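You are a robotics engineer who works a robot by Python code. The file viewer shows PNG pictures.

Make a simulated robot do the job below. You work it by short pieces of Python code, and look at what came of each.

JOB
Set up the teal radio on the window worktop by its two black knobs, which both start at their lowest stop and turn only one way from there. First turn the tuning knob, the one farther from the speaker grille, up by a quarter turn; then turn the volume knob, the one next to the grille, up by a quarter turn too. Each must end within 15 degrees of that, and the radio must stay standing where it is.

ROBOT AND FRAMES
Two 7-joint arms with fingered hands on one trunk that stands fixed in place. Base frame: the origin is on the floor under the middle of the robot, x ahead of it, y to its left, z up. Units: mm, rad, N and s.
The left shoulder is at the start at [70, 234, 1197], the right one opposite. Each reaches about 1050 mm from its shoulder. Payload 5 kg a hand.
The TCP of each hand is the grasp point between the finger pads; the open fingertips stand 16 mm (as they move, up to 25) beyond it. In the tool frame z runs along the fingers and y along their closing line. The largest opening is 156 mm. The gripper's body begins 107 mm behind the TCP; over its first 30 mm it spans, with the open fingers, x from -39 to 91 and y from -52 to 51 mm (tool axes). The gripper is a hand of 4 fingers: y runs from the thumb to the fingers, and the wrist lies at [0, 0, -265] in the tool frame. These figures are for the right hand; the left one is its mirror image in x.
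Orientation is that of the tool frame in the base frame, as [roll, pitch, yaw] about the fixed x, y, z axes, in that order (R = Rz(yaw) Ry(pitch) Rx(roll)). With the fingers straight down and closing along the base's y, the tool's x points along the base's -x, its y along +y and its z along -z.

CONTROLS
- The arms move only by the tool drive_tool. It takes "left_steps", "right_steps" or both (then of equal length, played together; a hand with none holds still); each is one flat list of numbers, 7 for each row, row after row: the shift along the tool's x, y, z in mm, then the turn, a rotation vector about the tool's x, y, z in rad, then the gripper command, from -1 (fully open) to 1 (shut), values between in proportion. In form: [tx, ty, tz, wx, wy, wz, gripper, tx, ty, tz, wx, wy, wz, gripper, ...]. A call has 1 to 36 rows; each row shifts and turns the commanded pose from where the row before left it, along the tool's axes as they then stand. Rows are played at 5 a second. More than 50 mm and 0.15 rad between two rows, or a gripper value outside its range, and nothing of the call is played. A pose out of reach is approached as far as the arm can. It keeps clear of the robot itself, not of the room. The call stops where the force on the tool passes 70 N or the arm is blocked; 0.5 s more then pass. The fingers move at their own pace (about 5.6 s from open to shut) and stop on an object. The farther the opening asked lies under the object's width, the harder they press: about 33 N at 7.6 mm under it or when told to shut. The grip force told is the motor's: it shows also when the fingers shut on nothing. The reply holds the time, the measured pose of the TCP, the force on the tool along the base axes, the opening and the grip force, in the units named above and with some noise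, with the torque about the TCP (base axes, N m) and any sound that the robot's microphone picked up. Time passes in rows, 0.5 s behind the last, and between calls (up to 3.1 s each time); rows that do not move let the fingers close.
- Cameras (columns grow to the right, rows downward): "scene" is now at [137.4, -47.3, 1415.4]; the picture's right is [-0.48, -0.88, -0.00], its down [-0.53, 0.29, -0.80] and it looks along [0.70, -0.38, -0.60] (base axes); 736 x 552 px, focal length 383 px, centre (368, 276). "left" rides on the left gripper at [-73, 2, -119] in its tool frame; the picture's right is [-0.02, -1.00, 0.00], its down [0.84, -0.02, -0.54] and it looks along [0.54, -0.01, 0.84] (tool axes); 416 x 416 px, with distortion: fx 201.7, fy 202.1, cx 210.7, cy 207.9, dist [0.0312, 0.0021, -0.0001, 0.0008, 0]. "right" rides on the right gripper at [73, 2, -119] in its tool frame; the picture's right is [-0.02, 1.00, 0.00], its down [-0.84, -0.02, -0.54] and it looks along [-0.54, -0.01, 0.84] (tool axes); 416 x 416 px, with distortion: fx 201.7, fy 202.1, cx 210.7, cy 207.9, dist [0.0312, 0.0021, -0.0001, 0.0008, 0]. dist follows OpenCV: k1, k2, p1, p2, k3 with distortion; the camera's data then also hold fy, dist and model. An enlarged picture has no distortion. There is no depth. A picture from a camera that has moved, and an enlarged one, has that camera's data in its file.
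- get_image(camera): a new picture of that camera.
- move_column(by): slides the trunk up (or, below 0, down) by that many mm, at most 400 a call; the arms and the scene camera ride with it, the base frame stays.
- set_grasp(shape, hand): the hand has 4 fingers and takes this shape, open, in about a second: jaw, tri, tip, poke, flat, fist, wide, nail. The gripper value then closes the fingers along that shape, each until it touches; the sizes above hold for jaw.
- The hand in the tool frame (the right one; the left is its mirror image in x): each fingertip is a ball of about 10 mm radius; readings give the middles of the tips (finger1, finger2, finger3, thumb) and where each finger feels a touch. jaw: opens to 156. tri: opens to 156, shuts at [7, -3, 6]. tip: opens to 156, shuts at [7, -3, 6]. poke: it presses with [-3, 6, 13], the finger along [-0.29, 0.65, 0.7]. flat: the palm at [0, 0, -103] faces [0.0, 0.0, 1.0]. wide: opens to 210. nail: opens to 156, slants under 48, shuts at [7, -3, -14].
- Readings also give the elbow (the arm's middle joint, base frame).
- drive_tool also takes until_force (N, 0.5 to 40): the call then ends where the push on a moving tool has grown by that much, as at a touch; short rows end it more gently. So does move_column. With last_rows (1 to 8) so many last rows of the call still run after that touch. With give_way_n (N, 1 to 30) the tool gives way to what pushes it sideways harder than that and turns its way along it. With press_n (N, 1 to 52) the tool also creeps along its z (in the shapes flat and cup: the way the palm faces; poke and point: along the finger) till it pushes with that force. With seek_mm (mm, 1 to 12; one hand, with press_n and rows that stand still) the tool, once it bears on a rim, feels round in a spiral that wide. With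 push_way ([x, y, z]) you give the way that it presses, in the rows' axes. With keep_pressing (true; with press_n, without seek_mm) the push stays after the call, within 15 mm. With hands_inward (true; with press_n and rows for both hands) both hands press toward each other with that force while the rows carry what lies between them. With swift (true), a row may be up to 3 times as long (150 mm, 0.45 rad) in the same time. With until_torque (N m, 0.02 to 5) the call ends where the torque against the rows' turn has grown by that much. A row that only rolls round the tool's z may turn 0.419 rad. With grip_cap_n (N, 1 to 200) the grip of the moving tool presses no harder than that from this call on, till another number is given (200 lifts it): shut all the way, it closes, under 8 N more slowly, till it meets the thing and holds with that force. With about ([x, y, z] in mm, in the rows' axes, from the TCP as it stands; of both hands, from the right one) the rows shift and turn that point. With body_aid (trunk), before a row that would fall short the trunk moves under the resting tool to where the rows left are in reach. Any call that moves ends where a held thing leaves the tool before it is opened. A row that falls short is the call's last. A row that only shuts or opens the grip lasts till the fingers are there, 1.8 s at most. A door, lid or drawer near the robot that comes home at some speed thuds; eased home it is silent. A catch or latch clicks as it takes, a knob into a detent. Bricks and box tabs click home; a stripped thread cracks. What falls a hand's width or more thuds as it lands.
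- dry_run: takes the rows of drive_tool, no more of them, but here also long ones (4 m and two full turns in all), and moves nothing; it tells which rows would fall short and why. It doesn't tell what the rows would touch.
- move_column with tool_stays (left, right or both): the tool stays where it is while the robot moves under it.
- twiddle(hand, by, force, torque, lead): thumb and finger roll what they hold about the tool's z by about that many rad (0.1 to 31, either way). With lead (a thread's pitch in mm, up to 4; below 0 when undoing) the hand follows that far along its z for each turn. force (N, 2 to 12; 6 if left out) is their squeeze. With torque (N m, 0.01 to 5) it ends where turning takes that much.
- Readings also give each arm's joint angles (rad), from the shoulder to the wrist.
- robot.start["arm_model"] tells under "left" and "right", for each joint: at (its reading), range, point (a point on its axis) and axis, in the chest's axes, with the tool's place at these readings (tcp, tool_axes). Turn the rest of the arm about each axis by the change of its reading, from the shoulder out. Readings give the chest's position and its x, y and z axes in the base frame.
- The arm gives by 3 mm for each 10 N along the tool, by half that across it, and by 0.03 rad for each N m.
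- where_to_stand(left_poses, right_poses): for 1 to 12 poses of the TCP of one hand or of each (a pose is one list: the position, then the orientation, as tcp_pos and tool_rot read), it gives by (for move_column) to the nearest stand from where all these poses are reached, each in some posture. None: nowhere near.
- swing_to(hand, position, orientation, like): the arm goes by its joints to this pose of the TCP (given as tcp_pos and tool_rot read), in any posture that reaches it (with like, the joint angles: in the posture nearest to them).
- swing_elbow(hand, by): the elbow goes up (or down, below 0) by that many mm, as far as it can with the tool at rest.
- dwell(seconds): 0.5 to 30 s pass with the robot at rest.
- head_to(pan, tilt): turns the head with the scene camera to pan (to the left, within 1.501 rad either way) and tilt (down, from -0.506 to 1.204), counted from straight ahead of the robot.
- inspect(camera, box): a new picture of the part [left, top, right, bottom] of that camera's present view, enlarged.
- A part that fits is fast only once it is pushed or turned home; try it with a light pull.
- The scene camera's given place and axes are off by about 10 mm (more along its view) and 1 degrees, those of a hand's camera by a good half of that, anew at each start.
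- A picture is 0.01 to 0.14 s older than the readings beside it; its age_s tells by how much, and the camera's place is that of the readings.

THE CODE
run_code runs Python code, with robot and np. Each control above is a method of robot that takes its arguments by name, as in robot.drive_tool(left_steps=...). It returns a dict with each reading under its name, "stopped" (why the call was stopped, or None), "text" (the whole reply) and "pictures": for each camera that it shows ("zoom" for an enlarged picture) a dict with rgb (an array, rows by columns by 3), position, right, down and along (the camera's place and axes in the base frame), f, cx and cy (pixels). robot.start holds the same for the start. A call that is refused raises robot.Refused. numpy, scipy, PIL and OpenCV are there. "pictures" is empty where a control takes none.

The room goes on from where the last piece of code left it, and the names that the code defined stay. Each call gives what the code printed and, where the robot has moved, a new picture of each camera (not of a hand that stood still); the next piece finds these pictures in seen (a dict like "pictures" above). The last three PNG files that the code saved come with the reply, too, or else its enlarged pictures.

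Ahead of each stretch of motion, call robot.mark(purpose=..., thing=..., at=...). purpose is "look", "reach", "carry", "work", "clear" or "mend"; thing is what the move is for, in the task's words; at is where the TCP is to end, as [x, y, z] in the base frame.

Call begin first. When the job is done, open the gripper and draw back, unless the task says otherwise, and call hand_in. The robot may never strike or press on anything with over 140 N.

Request:
begin()

```text
The code runs in /workdir/runs/start0.
time: 0.0
left_tcp_pos: [587.4, 58.6, 1181.3]
left_tool_rot: [-3.141, 0.0, -3.14]
left_wrist_force: [0.2, 0.2, -0.5]
left_ft_torque: [0.0, 0.01, -0.01]
left_finger_gap: 155.9
left_grip_force: 0.0
left_shape: jaw
left_fingertips: [[-22.1, 88.4, 6.3], [22.7, 88.3, 5.8], [21.9, -88.1, 5.7], [-21.7, -87.8, 6.8]]
left_joint angles: [2.04, 0.565, -1.651, 1.403, -1.204, 1.803, -0.703]
left_elbow: [350.2, 396.4, 1336.8]
right_tcp_pos: [465.1, -404.5, 1150.8]
right_tool_rot: [3.141, -0.001, -3.141]
right_wrist_force: [-0.2, 0.6, -0.2]
right_ft_torque: [0.0, 0.04, 0.01]
right_finger_gap: 155.8
right_grip_force: 0.0
right_shape: jaw
right_fingertips: [[22.0, 88.1, 6.5], [-21.4, 86.8, 6.2], [-22.0, -86.8, 5.7], [21.6, -87.2, 6.5]]
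right_joint angles: [0.12, 1.85, 0.213, 1.834, -1.204, 1.81, 1.892]
right_elbow: [88.1, -569.1, 1306.8]
trunk travel left (down, up): [-583.0, 357.0]
chest position: [0.1, 0.1, 1197.7]
chest axes: [[1.0, 0.0004, -0.0001], [-0.0004, 1.0, 0.0001], [0.0001, -0.0001, 1.0]]
head pan, tilt: [-0.497, 0.642]
at 0 s; pictures: scene, right, left
```

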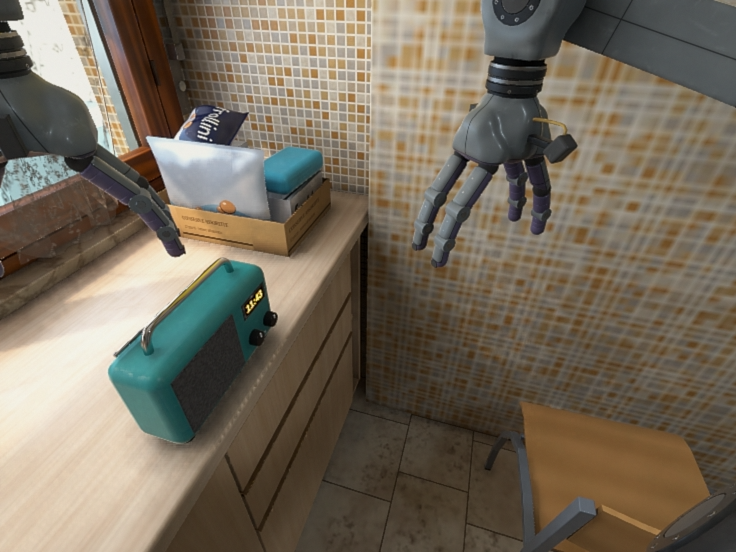

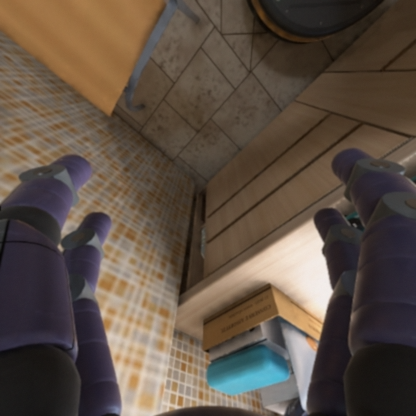

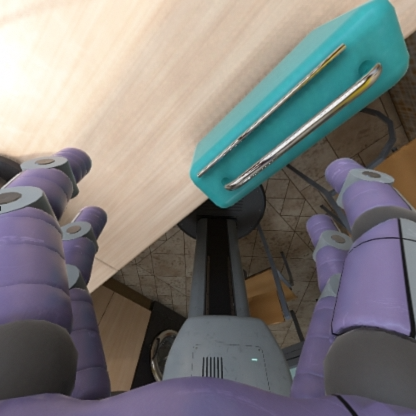

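```python
import json
for k,v in robot.start.items():
    if k not in('pictures','text'): print(k, v)
for c,p in robot.start['pictures'].items():
    print(c,{k:v for k,v in p.items() if k!='rgb'})
z1=robot.inspect(camera='scene',box=[220,270,310,360])
z2=robot.inspect(camera='scene',box=[90,240,310,460])
print({k:v for k,v in z1['pictures']['zoom'].items() if k!='rgb'}, z1['pictures']['zoom']['rgb'].shape)
```

```text
stopped None
time 0.0
left_tcp_pos [587.4, 58.6, 1181.3]
left_tool_rot [-3.141, 0.0, -3.14]
left_wrist_force [0.2, 0.2, -0.5]
left_ft_torque [0.0, 0.01, -0.01]
left_finger_gap 155.9
left_grip_force 0.0
left_shape jaw
left_fingertips [[-22.1, 88.4, 6.3], [22.7, 88.3, 5.8], [21.9, -88.1, 5.7], [-21.7, -87.8, 6.8]]
left_joint angles [2.04, 0.565, -1.651, 1.403, -1.204, 1.803, -0.703]
left_elbow [350.2, 396.4, 1336.8]
right_tcp_pos [465.1, -404.5, 1150.8]
right_tool_rot [3.141, -0.001, -3.141]
right_wrist_force [-0.2, 0.6, -0.2]
right_ft_torque [0.0, 0.04, 0.01]
right_finger_gap 155.8
right_grip_force 0.0
right_shape jaw
right_fingertips [[22.0, 88.1, 6.5], [-21.4, 86.8, 6.2], [-22.0, -86.8, 5.7], [21.6, -87.2, 6.5]]
right_joint angles [0.12, 1.85, 0.213, 1.834, -1.204, 1.81, 1.892]
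right_elbow [88.1, -569.1, 1306.8]
trunk travel left (down, up) [-583.0, 357.0]
chest position [0.1, 0.1, 1197.7]
chest axes [[1.0, 0.0004, -0.0001], [-0.0004, 1.0, 0.0001], [0.0001, -0.0001, 1.0]]
head pan, tilt [-0.497, 0.642]
arm_model {'left': {'at': [2.04012, 0.56496, -1.65108, 1.40307, -1.20445, 1.8038, -0.70354], 'range': [[-1.15192, 2.96706], [-0.40143, 2.56563], [-2.56563, 2.56563], [0.03491, 2.51327], [-2.86234, 2.86234], [-2.00713, 2.00713], [-3.00197, 3.00197]], 'point': [[69.8, 157.2, 0.1], [69.8, 233.8, 0.1], [149.2, 290.2, 40.3], [351.3, 394.3, 139.9], [458.2, 316.0, 182.6], [587.8, 59.2, 249.1], [587.8, 59.2, 194.1]], 'axis': [[0.0, -1.0, 0.0001], [-0.4524, 0.0001, 0.8918], [-0.7532, -0.5354, -0.3821], [0.4127, 0.0676, -0.9084], [-0.6307, 0.7407, -0.2314], [0.7614, 0.6483, -0.0001], [-0.0003, 0.0005, 1.0]], 'slides': [False, False, False, False, False, False, False], 'tcp': [587.9, 59.1, -15.5], 'tool_axes': [[-1.0, -0.0017, -0.0003], [-0.0017, 1.0, -0.0005], [0.0003, -0.0005, -1.0]]}, 'right': {'at': [0.11973, 1.85057, 0.21363, 1.83417, -1.2048, 1.80973, 1.89106], 'range': [[-1.15192, 2.96706], [-0.40143, 2.56563], [-2.56563, 2.56563], [0.03491, 2.51327], [-2.86234, 2.86234], [-2.00713, 2.00713], [-3.00197, 3.00197]], 'point': [[69.8, -156.8, 0.1], [69.8, -233.4, 0.1], [66.3, -334.7, 29.0], [89.3, -569.2, 107.0], [221.0, -557.7, 150.4], [464.5, -405.2, 218.5], [464.5, -405.2, 163.5]], 'axis': [[0.0, -1.0, 0.0001], [-0.9928, 0.0, -0.1195], [-0.033, -0.9611, 0.2743], [-0.3228, 0.27, 0.9071], [0.9219, 0.3068, 0.2368], [-0.3157, 0.9489, -0.0001], [0.0002, -0.0001, -1.0]], 'slides': [False, False, False, False, False, False, False], 'tcp': [464.5, -405.2, -46.2], 'tool_axes': [[-1.0, -0.0009, -0.0002], [-0.0009, 1.0, -0.0001], [0.0002, -0.0001, -1.0]]}}
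scene {'position': array([ 137.4,  -47.3, 1415.4]), 'right': array([-4.761e-01, -8.794e-01, -1.000e-04]), 'down': array([-0.5269,  0.2853, -0.8006]), 'along': array([ 0.7041, -0.3811, -0.5992]), 'f': 382.6, 'cx': 368.0, 'cy': 276.0, 'age_s': 0.016}
right {'position': array([ 392.7, -403.8, 1270.5]), 'right': array([2.330e-02, 9.997e-01, 5.000e-04]), 'down': array([ 0.8385, -0.0199,  0.5446]), 'along': array([ 0.5445, -0.0123, -0.8387]), 'f': 201.7, 'cx': 210.7, 'cy': 207.9, 'fy': 202.1, 'dist': array([ 0.0312,  0.0021, -0.0001,  0.0008,  0.    ]), 'model': 'radial', 'age_s': 0.046}
left {'position': array([ 662.3,   59.2, 1299.9]), 'right': array([ 2.630e-02, -9.997e-01,  3.000e-04]), 'down': array([-0.8394, -0.022 ,  0.5432]), 'along': array([-0.543 , -0.0145, -0.8396]), 'f': 201.7, 'cx': 210.7, 'cy': 207.9, 'fy': 202.1, 'dist': array([ 0.0312,  0.0021, -0.0001,  0.0008,  0.    ]), 'model': 'radial', 'age_s': 0.046}
{'position': array([ 137.4,  -47.3, 1415.4]), 'right': array([-4.761e-01, -8.794e-01, -1.000e-04]), 'down': array([-0.5269,  0.2853, -0.8006]), 'along': array([ 0.7041, -0.3811, -0.5992]), 'f': 2346.6, 'cx': 999.7, 'cy': 36.8, 'age_s': 0.016} (552, 736, 3)
at 0 s; pictures: 002_zoom.png, 003_zoom.png
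```

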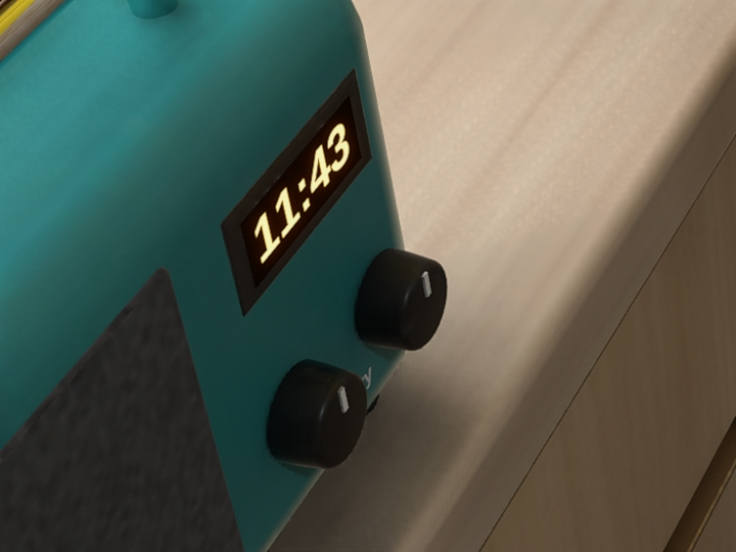

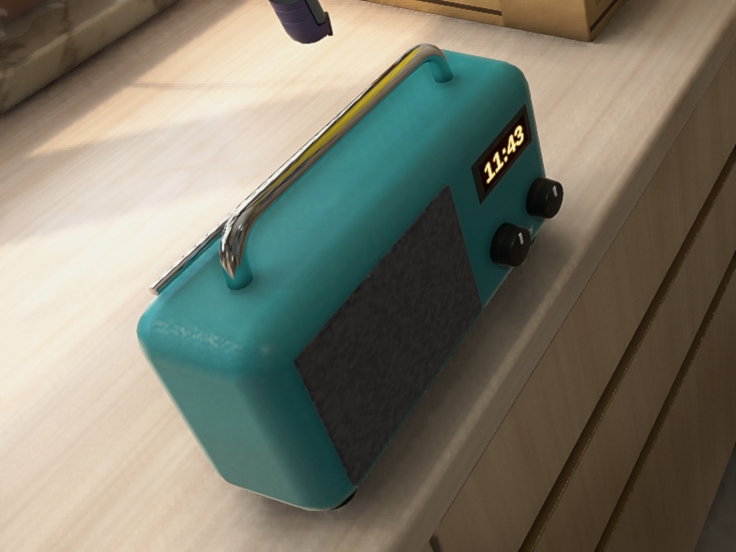

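```python
z3=robot.inspect(camera='left',box=[180,0,416,236])
z4=robot.inspect(camera='right',box=[290,140,416,266])
for z in (z2,z3,z4): print({k:v for k,v in z['pictures']['zoom'].items() if k!='rgb'}, z['pictures']['zoom']['rgb'].shape)
from PIL import Image
for n,z in (('a',z3),('b',z4)):
    Image.fromarray(z['pictures']['zoom']['rgb']).resize((832,832),Image.LANCZOS).save(n+'.png')
```

```text
{'position': array([ 137.4,  -47.3, 1415.4]), 'right': array([-4.761e-01, -8.794e-01, -1.000e-04]), 'down': array([-0.5269,  0.2853, -0.8006]), 'along': array([ 0.7041, -0.3811, -0.5992]), 'f': 960.0, 'cx': 789.5, 'cy': 90.3, 'age_s': 0.016} (552, 736, 3)
{'position': array([ 662.3,   59.2, 1299.9]), 'right': array([ 2.630e-02, -9.997e-01,  3.000e-04]), 'down': array([-0.8394, -0.022 ,  0.5432]), 'along': array([-0.543 , -0.0145, -0.8396]), 'f': 366.3, 'cx': 55.7, 'cy': 364.7, 'age_s': 0.046} (416, 416, 3)
{'position': array([ 392.7, -403.8, 1270.5]), 'right': array([2.330e-02, 9.997e-01, 5.000e-04]), 'down': array([ 0.8385, -0.0199,  0.5446]), 'along': array([ 0.5445, -0.0123, -0.8387]), 'f': 673.0, 'cx': -254.3, 'cy': 224.1, 'age_s': 0.046} (416, 416, 3)
at 0 s; pictures: a.png, b.png
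```

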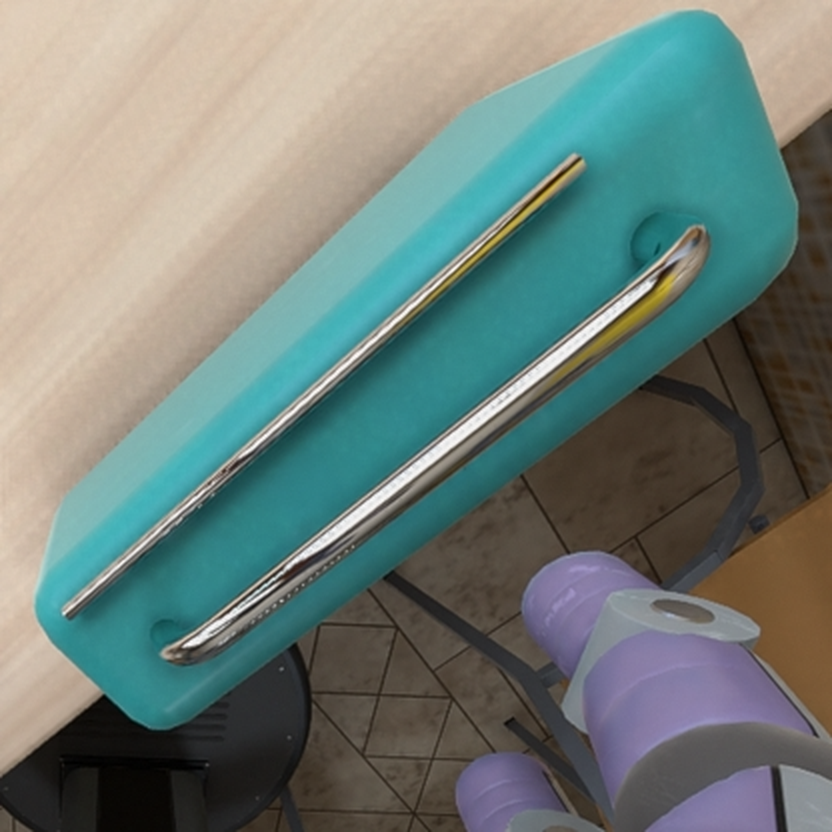

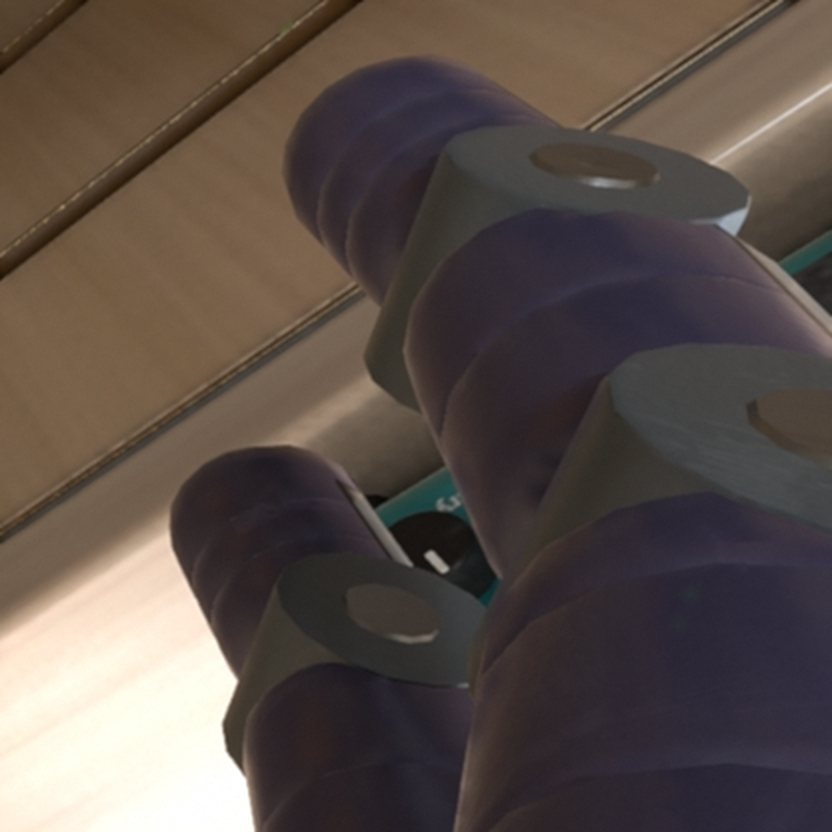

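```python
import cv2
from scipy.spatial.transform import Rotation as Ro
np.set_printoptions(precision=3,suppress=True)
def ray(p,u,v):
    if 'dist' in p and p.get('dist') is not None:
        K=np.array([[p['f'],0,p['cx']],[0,p.get('fy',p['f']),p['cy']],[0,0,1]])
        x,y=cv2.undistortPoints(np.array([[[u,v]]],float),K,np.array(p['dist']))[0,0]
    else:
        x=(u-p['cx'])/p['f'];y=(v-p['cy'])/p.get('fy',p['f'])
    d=x*np.array(p['right'])+y*np.array(p['down'])+np.array(p['along'])
    return np.array(p['position'],float),d/np.linalg.norm(d)
def tri(*rs):
    A=np.zeros((3,3));b=np.zeros(3)
    for o,d in rs:
        M=np.eye(3)-np.outer(d,d);A+=M;b+=M@o
    X=np.linalg.solve(A,b)
    return X,[round(float(np.linalg.norm(np.cross(X-o,d))),1) for o,d in rs]
def atz(r,z):
    o,d=r;return o+d*(z-o[2])/d[2]
def atpl(r,P,n):
    o,d=r;return o+d*((P-o)@n)/(d@n)
Z1,Z2,Z3,Z4=[z['pictures']['zoom'] for z in(z1,z2,z3,z4)]
S=robot.start['pictures']['scene'];R0=robot.start['pictures']['right'];L0=robot.start['pictures']['left']
print('ant tip',tri(ray(Z2,153,291),ray(Z3,66/2,611/2)))
print('post near',tri(ray(Z2,239,280),ray(Z3,168/2,635/2)))
print('post far',tri(ray(Z2,443,76),ray(Z3,657/2,241/2)))
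print('mark tun',tri(ray(Z1,426,284),ray(Z4,436/2,561/2)))
print('mark vol',tri(ray(Z1,343,399),ray(Z4,436/2,561/2)))
for z in (850,880,900,920):
    print(z,atz(ray(S,160,540),z),atz(ray(S,365,215),z),atz(ray(Z3,0,770/2),z),atz(ray(Z3,416,107/2),z))
```

```text
ant tip (array([ 557.134,   72.847, 1061.707]), [0.6, 0.6])
post near (array([ 547.774,   36.391, 1059.513]), [0.7, 0.7])
post far (array([ 669.461,  -88.223, 1061.888]), [0.0, 0.0])
mark tun (array([ 638.506, -137.084,  964.963]), [2.1, 2.1])
mark vol (array([ 660.267, -108.554,  924.315]), [6.4, 6.4])
850 [431.675  96.973 850.   ] [1086.825 -550.515  850.   ] [332.455 134.946 850.   ] [ 730.091 -279.449  850.   ]
880 [416.061  89.318 880.   ] [1036.448 -523.814  880.   ] [354.449 129.895 880.   ] [ 725.571 -256.867  880.   ]
900 [405.652  84.214 900.   ] [1002.864 -506.014  900.   ] [369.112 126.528 900.   ] [ 722.557 -241.813  900.   ]
920 [395.242  79.111 920.   ] [ 969.28  -488.214  920.   ] [383.775 123.161 920.   ] [ 719.543 -226.758  920.   ]
at 0 s; pictures: none, as the robot has not moved
```

```python
u=np.array([0.698,-0.716,0]);u/=np.linalg.norm(u); n=np.array([-u[1],u[0],0]); up=np.array([0,0,1.])
print(n)
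Pm=np.array([638.5,-137.1,965.])
def loc(X): return np.array([(X-Pm)@u,(X-Pm)@n,X[2]])
for nm,uv in dict(mt=(426,284),mv=(343,399),ct=(427,305),cv=(345,421),t_top=(432,261),t_bot=(417,349),v_top=(352,376),v_bot=(333,467)).items():
    print(nm,loc(atpl(ray(Z1,*uv),Pm,n)))
# worktop edge from scene and left cams
def plane(r1,r2):
    nn=np.cross(r1[1],r2[1]);nn/=np.linalg.norm(nn);return r1[0],nn
pl=plane(ray(Z3,0,770/2),ray(Z3,416,107/2))
for uv in [(385,552),(736,30)]:
    print('edge',loc(atpl(ray(Z2,*uv),*pl)))
AM=robot.start['arm_model']['right']
def fk(q,chest=np.array([0,0,1197.7])):
    Rm=np.eye(3);t=np.zeros(3);pts=[]
    for i in range(7):
        p=np.array(AM['point'][i]);a=np.array(AM['axis'][i]);a=a/np.linalg.norm(a)
        pts.append(Rm@p+t+chest)
        Ri=Ro.from_rotvec(a*(q[i]-AM['at'][i])).as_matrix()
        t=t+Rm@(p-Ri@p);Rm=Rm@Ri
    return Rm@np.array(AM['tcp'])+t+chest,Rm@np.array(AM['tool_axes']).T,pts
def Rtool(phi,nn=None):
    # phi=0: tool x up; roll phi about tool z (clockwise as seen from the front)
    nn=n if nn is None else nn
    x=up-nn*(up@nn);x/=np.linalg.norm(x)
    return np.column_stack([x,np.cross(nn,x),nn])@Ro.from_rotvec([0,0,phi]).as_matrix()
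def rows_to(p0,R0_,p1,R1,g0,g1,N):
    rv=Ro.from_matrix(R0_.T@R1).as_rotvec();rows=[];Rc=R0_.copy()
    for i in range(N):
        d=Rc.T@(p1-p0)/N
        rows+=list(d)+list(rv/N)+[g0+(g1-g0)*(i+1)/N]
        Rc=Rc@Ro.from_rotvec(rv/N).as_matrix()
    return [float(x) for x in rows]
p0=np.array(robot.start['right_tcp_pos']);Rs=Ro.from_euler('xyz',robot.start['right_tool_rot']).as_matrix()
K1=Pm-np.array([0,0,8])
for ph in (-180,-135,-90,-45,0,45,90,135):
    R1=Rtool(np.radians(ph))
    ang=np.linalg.norm(Ro.from_matrix(Rs.T@R1).as_rotvec())
    r=robot.dry_run(right_steps=rows_to(p0,Rs,K1-90*n,R1,-1,-1,24))
    print(ph,round(ang,2),R1[:,0],r['text'][:400])
```

```text
[0.716 0.698 0.   ]
mt [ -1.154   0.    968.391]
mv [-46.686   0.    967.503]
ct [ -2.601   0.    961.7  ]
cv [-47.949  -0.    960.487]
t_top [  3.652   0.    972.843]
t_bot [-11.131   0.    952.588]
v_top [-41.008  -0.    970.583]
v_bot [-56.928   0.    952.066]
edge [-225.191   -8.183  904.571]
edge [318.384 -13.376 902.4  ]
-180 1.71 [-0.  0. -1.] every row is in reach
right fingertips at the last pose, as now bent (base frame): [[518.0, -134.0, 935.0], [517.0, -134.0, 979.0], [639.0, -259.0, 979.0], [639.0, -259.0, 935.0]]
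-135 1.57 [-0.494  0.506 -0.707] every row is in reach
right fingertips at the last pose, as now bent (base frame): [[524.0, -142.0, 1003.0], [546.0, -164.0, 1034.0], [632.0, -252.0, 911.0], [610.0, -230.0, 880.0]]
-90 1.72 [-0.698  0.716  0.   ] every row is in reach
right fingertips at the last pose, as now bent (base frame): [[563.0, -181.0, 1044.0], [594.0, -212.0, 1044.0], [594.0, -212.0, 870.0], [563.0, -181.0, 870.0]]
-45 2.1 [-0.494  0.506  0.707] every row is in reach
right fingertips at the last pose, as now bent (base frame): [[610.0, -230.0, 1034.0], [632.0, -252.0, 1003.0], [546.0, -164.0, 880.0], [524.0, -141.0, 911.0]]
0 2.6 [0. 0. 1.] every row is in reach
right fingertips at the last pose, as now bent (base frame): [[639.0, -259.0, 979.0], [639.0, -259.0, 935.0], [517.0, -135.0, 935.0], [517.0, -135.0, 979.0]]
45 3.13 [ 0.494 -0.506  0.707] right hand would fall short: row 10, 11, 12, 13, 14, 15, 16, 17, 18, 19, 20, 21, 22, 23, 24 (row 10: joint 4 at its end (1 is at the shoulder); short by 5.0 mm and 0.052 rad; another posture of the arm reaches the last pose; with body_aid the robot looks for a place from which the rows are in reach)
right fingertips at the last pose, as now bent (base frame): [[632.0, -252.0, 911.0], [611.0, -230.
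90 2.59 [ 0.698 -0.716  0.   ] right hand would fall short: row 13, 14, 15, 16 (row 13: joint 4 at its end (1 is at the shoulder); short by 13.0 mm and 0.105 rad; another posture of the arm reaches the last pose; with body_aid the robot looks for a place from which the rows are in reach)
right fingertips at the last pose, as now bent (base frame): [[594.0, -213.0, 870.0], [563.0, -181.0, 870.0], [563.0, -181.0, 1044.0], [594.0,
135 2.09 [ 0.494 -0.506 -0.707] every row is in reach
right fingertips at the last pose, as now bent (base frame): [[547.0, -164.0, 880.0], [525.0, -141.0, 911.0], [611.0, -230.0, 1034.0], [632.0, -252.0, 1003.0]]
at 0 s; pictures: scene
```

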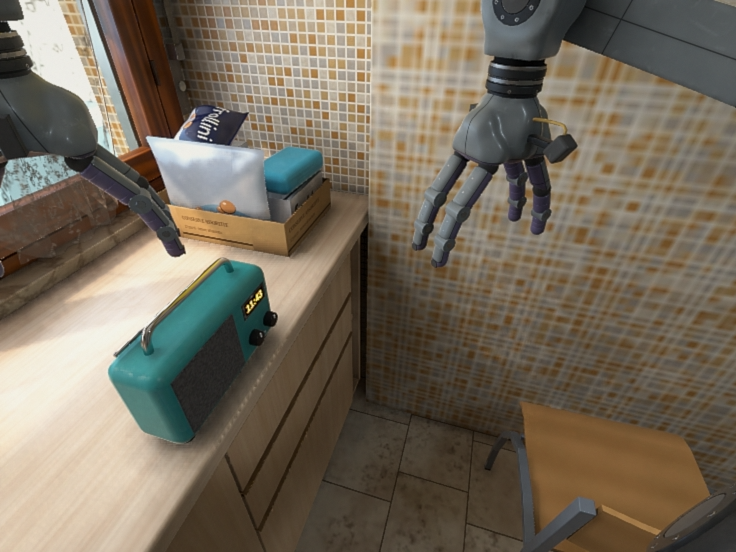

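```python
K1=np.array([637.,-135.5,960.])
robot.mark(purpose='reach',thing='tuning knob',at=[float(x) for x in K1-90*n])
r=robot.set_grasp(shape='tip',hand='right')
print(r['text'])
```

```text
time: 0.9
left_tcp_pos: [587.4, 58.3, 1181.3]
left_tool_rot: [-3.141, 0.0, -3.14]
left_wrist_force: [-0.1, 0.3, 0.2]
left_ft_torque: [0.03, 0.0, 0.02]
left_finger_gap: 155.9
left_grip_force: 0.1
left_shape: jaw
left_fingertips: [[-22.1, 88.4, 6.3], [22.7, 88.3, 5.8], [21.9, -88.1, 5.7], [-21.7, -87.8, 6.8]]
left_joint angles: [2.04, 0.565, -1.651, 1.403, -1.204, 1.803, -0.703]
left_elbow: [355.6, 396.2, 1340.4]
right_tcp_pos: [464.8, -404.8, 1150.8]
right_tool_rot: [3.141, -0.001, 3.141]
right_wrist_force: [-0.7, 0.7, 0.8]
right_ft_torque: [-0.03, -0.01, -0.03]
right_finger_gap: 155.8
right_grip_force: 0.1
right_shape: tip
right_fingertips: [[22.0, 88.1, 6.5], [-21.4, 86.8, 6.2], [-22.0, -86.8, 5.7], [21.6, -87.2, 6.5]]
right_joint angles: [0.12, 1.85, 0.213, 1.834, -1.204, 1.81, 1.892]
right_elbow: [90.6, -568.5, 1301.3]
trunk travel left (down, up): [-583.0, 357.0]
chest position: [0.1, 0.1, 1197.7]
chest axes: [[1.0, -0.0001, -0.0001], [0.0001, 1.0, 0.0001], [0.0001, -0.0001, 1.0]]
head pan, tilt: [-0.497, 0.642]
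at 1 s; pictures: scene
```

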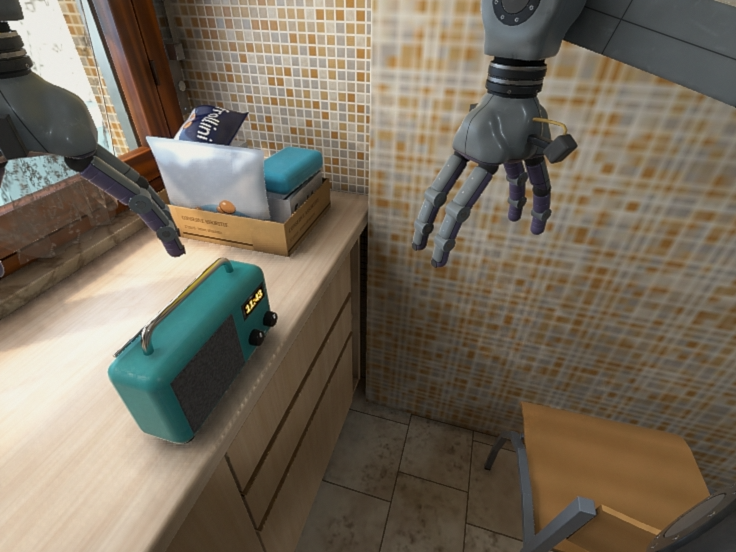

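```python
def path_rows(poses,grips,p0,R0_):
    rows=[];pc=p0.copy();Rc=R0_.copy()
    for (p,R),g in zip(poses,grips):
        rows+=list(Rc.T@(p-pc))+list(Ro.from_matrix(Rc.T@R).as_rotvec())+[g]
        pc,Rc=p,R
    return [float(x) for x in rows]
def ease(N):
    t=np.arange(1,N+1)/N
    return t*t*(3-2*t)
def line(p0,R0_,p1,R1,N):
    rv=Ro.from_matrix(R0_.T@R1).as_rotvec()
    return [(p0+(p1-p0)*s,R0_@Ro.from_rotvec(rv*s).as_matrix()) for s in ease(N)]
def show(r):
    print('\n'.join(l for l in r['text'].split('\n') if not l.startswith(('left_','trunk','chest a','head'))))
def pose(r): return np.array(r['right_tcp_pos']),Ro.from_euler('xyz',r['right_tool_rot']).as_matrix()
pc,Rc=pose(r)
R1=Rtool(np.radians(-135))
p1=K1-95*n-R1@np.array([7,-3,0.])
N=20
rows=path_rows(line(pc,Rc,p1,R1,N),np.minimum(np.linspace(-0.85,0.6,N),0.44),pc,Rc)
d=robot.dry_run(right_steps=rows);print(d['text'])
if 'every row is in reach' in d['text']:
    robot.mark(purpose='reach',thing='tuning knob',at=[float(x) for x in p1])
    r=robot.drive_tool(right_steps=rows);show(r)
    pc,Rc=p1,R1
```

```text
every row is in reach
right fingertips at the last pose, as now bent (base frame): [[521.0, -145.0, 1013.0], [543.0, -167.0, 1044.0], [629.0, -255.0, 921.0], [607.0, -233.0, 890.0]]
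time: 5.3
right_tcp_pos: [570.7, -203.7, 967.0]
right_tool_rot: [1.571, 0.782, 2.346]
right_wrist_force: [-0.1, 0.2, 0.5]
right_ft_torque: [0.0, 0.0, -0.03]
right_finger_gap: 44.8
right_grip_force: 0.1
right_shape: tip
right_fingertips: [[21.8, 31.6, 6.7], [-21.6, 31.1, 5.9], [-22.3, -31.6, 5.8], [21.7, -31.9, 6.1]]
right_joint angles: [-0.326, 0.093, 0.356, 2.032, -1.473, 1.061, 0.993]
right_elbow: [-13.9, -279.3, 855.2]
right joints allow a turn about the tool's z of: [3.665, -3.84]
chest position: [0.1, 0.3, 1197.5]
at 5 s; pictures: scene, right
```

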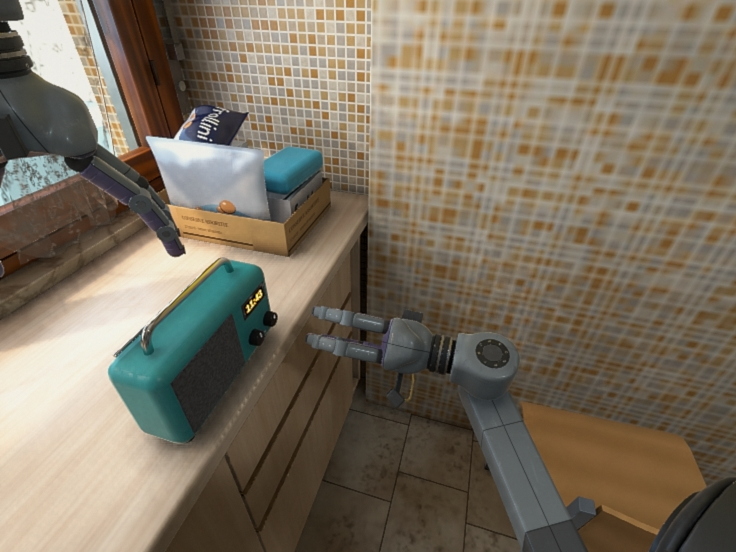

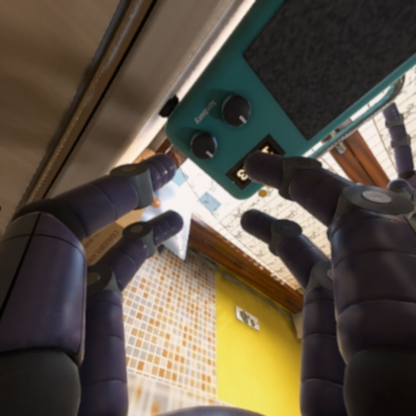

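```python
rA=r
def zoom(cam,box,name,sc=2):
    z=robot.inspect(camera=cam,box=box)['pictures']['zoom']
    im=Image.fromarray(z['rgb']);im=im.resize((im.width*sc,im.height*sc),Image.LANCZOS)
    a=np.array(im).astype(float);a=(255*(a/255)**0.65).astype(np.uint8)
    Image.fromarray(a).save(name+'.png')
    z=dict(z);z['f']*=sc;z['cx']=z['cx']*sc;z['cy']=z['cy']*sc;z['rgb']=a
    return z
A1=zoom('right',[165,80,265,180],'A1')
A2=zoom('right',[120,110,310,300],'A2')
A3=zoom('scene',[235,265,395,385],'A3')
```

```text
at 5 s; pictures: A1.png, A2.png, A3.png
```

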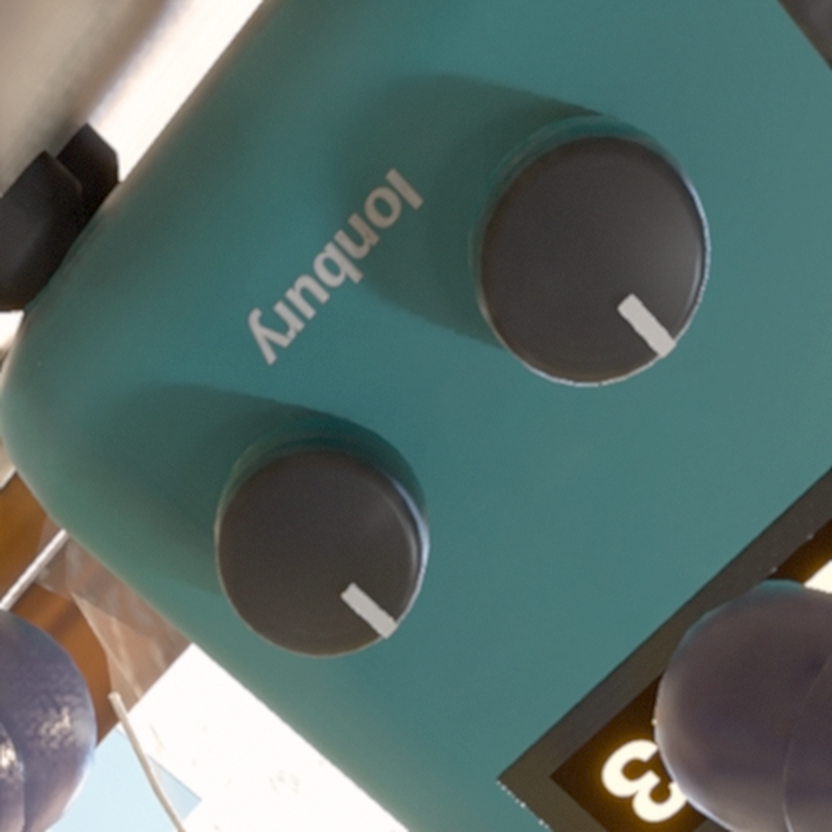

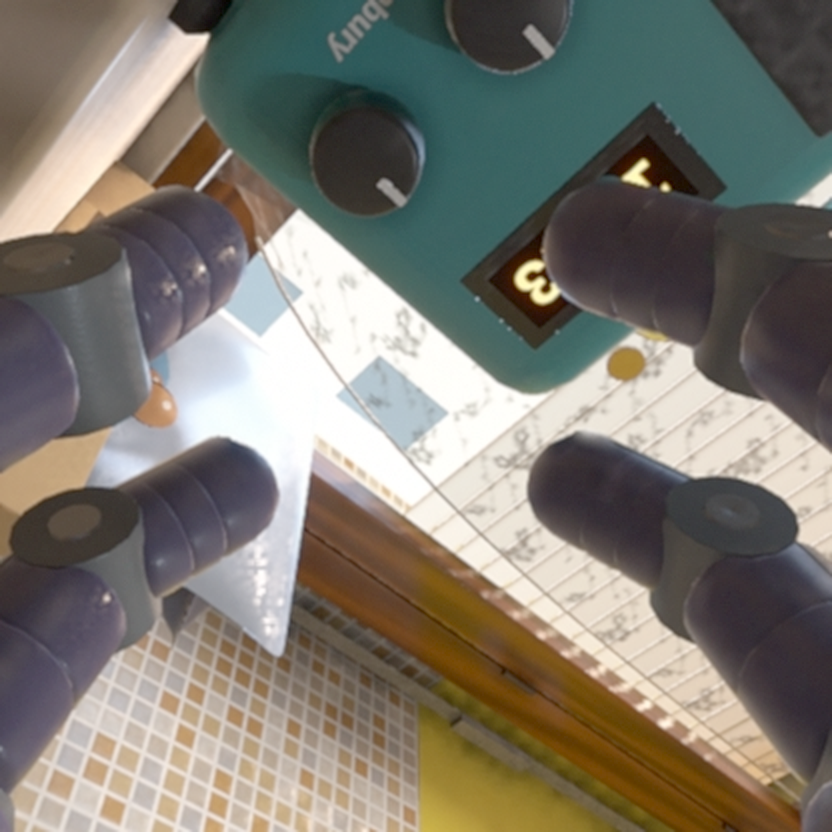

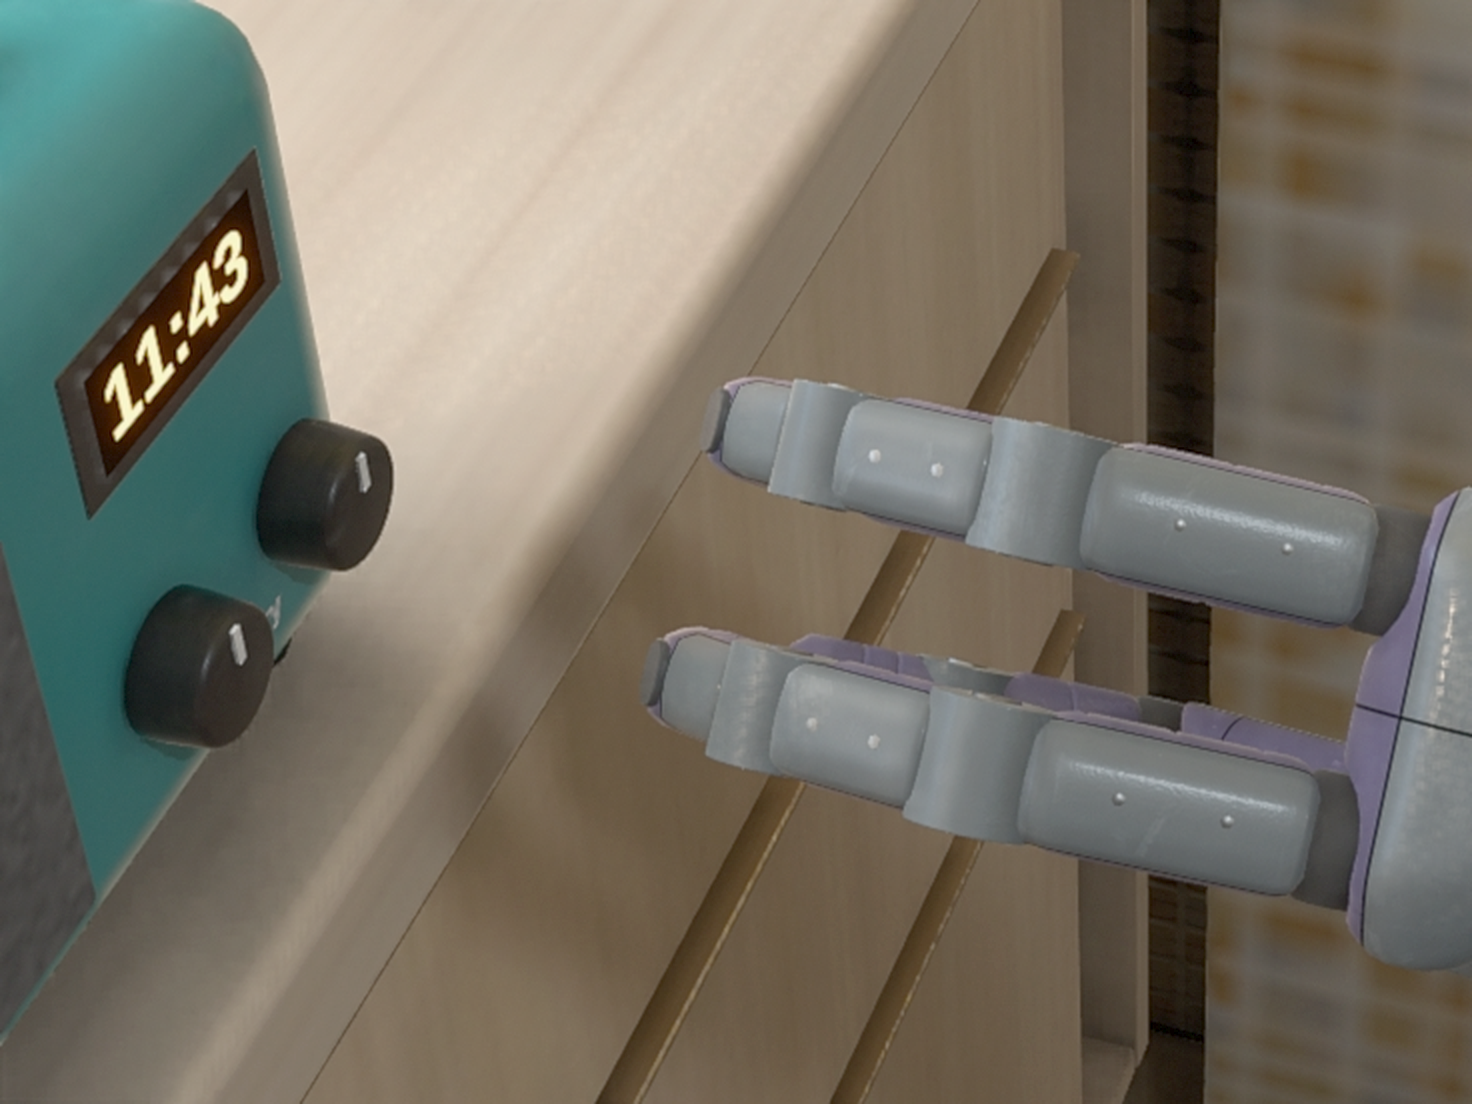

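```python
def proj(p,X):
    d=np.array(X)-np.array(p['position']);x=d@p['right'];y=d@p['down'];z=d@p['along']
    return np.array([p['cx']+p['f']*x/z,p['cy']+p['f']*y/z])
def tips(r,h='right'):
    p=np.array(r[h+'_tcp_pos']);R=Ro.from_euler('xyz',r[h+'_tool_rot']).as_matrix()
    return [p+R@np.array(t) for t in r[h+'_fingertips']]
def draw_balls(Z,pts,name,rad=10):
    a=Z['rgb'].copy()
    for X in pts:
        d=X-Z['position'];d/=np.linalg.norm(d);e1=np.cross(d,[0.1,0.2,1]);e1/=np.linalg.norm(e1);e2=np.cross(d,e1)
        pl=np.array([proj(Z,X+rad*(np.cos(t)*e1+np.sin(t)*e2)) for t in np.linspace(0,6.283,40)])
        cv2.polylines(a,[np.round(pl*16).astype(np.int32)],True,(255,0,0),1,cv2.LINE_AA,4)
        print(proj(Z,X))
    Image.fromarray(a).save(name)
print({k:v for k,v in A2.items() if k!='rgb'})
draw_balls(A2,tips(rA),'o1.png');draw_balls(A3,tips(rA),'o2.png')
A4=zoom('right',[100,0,416,316],'A4',3)
```

```text
{'position': array([ 448.3, -248.7,  917.4]), 'right': array([-0.481,  0.492,  0.726]), 'down': array([ 0.037, -0.816,  0.577]), 'along': array([0.876, 0.304, 0.375]), 'f': 889.4, 'cx': 397.8, 'cy': 428.2, 'age_s': 0.042}
[600.531 253.336]
[573.494 489.395]
[217.019 499.431]
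[176.068 264.681]
[718.511 690.506]
[780.714 442.344]
[890.789 462.336]
[838.283 691.734]
at 5 s; pictures: o1.png, o2.png, A4.png
```

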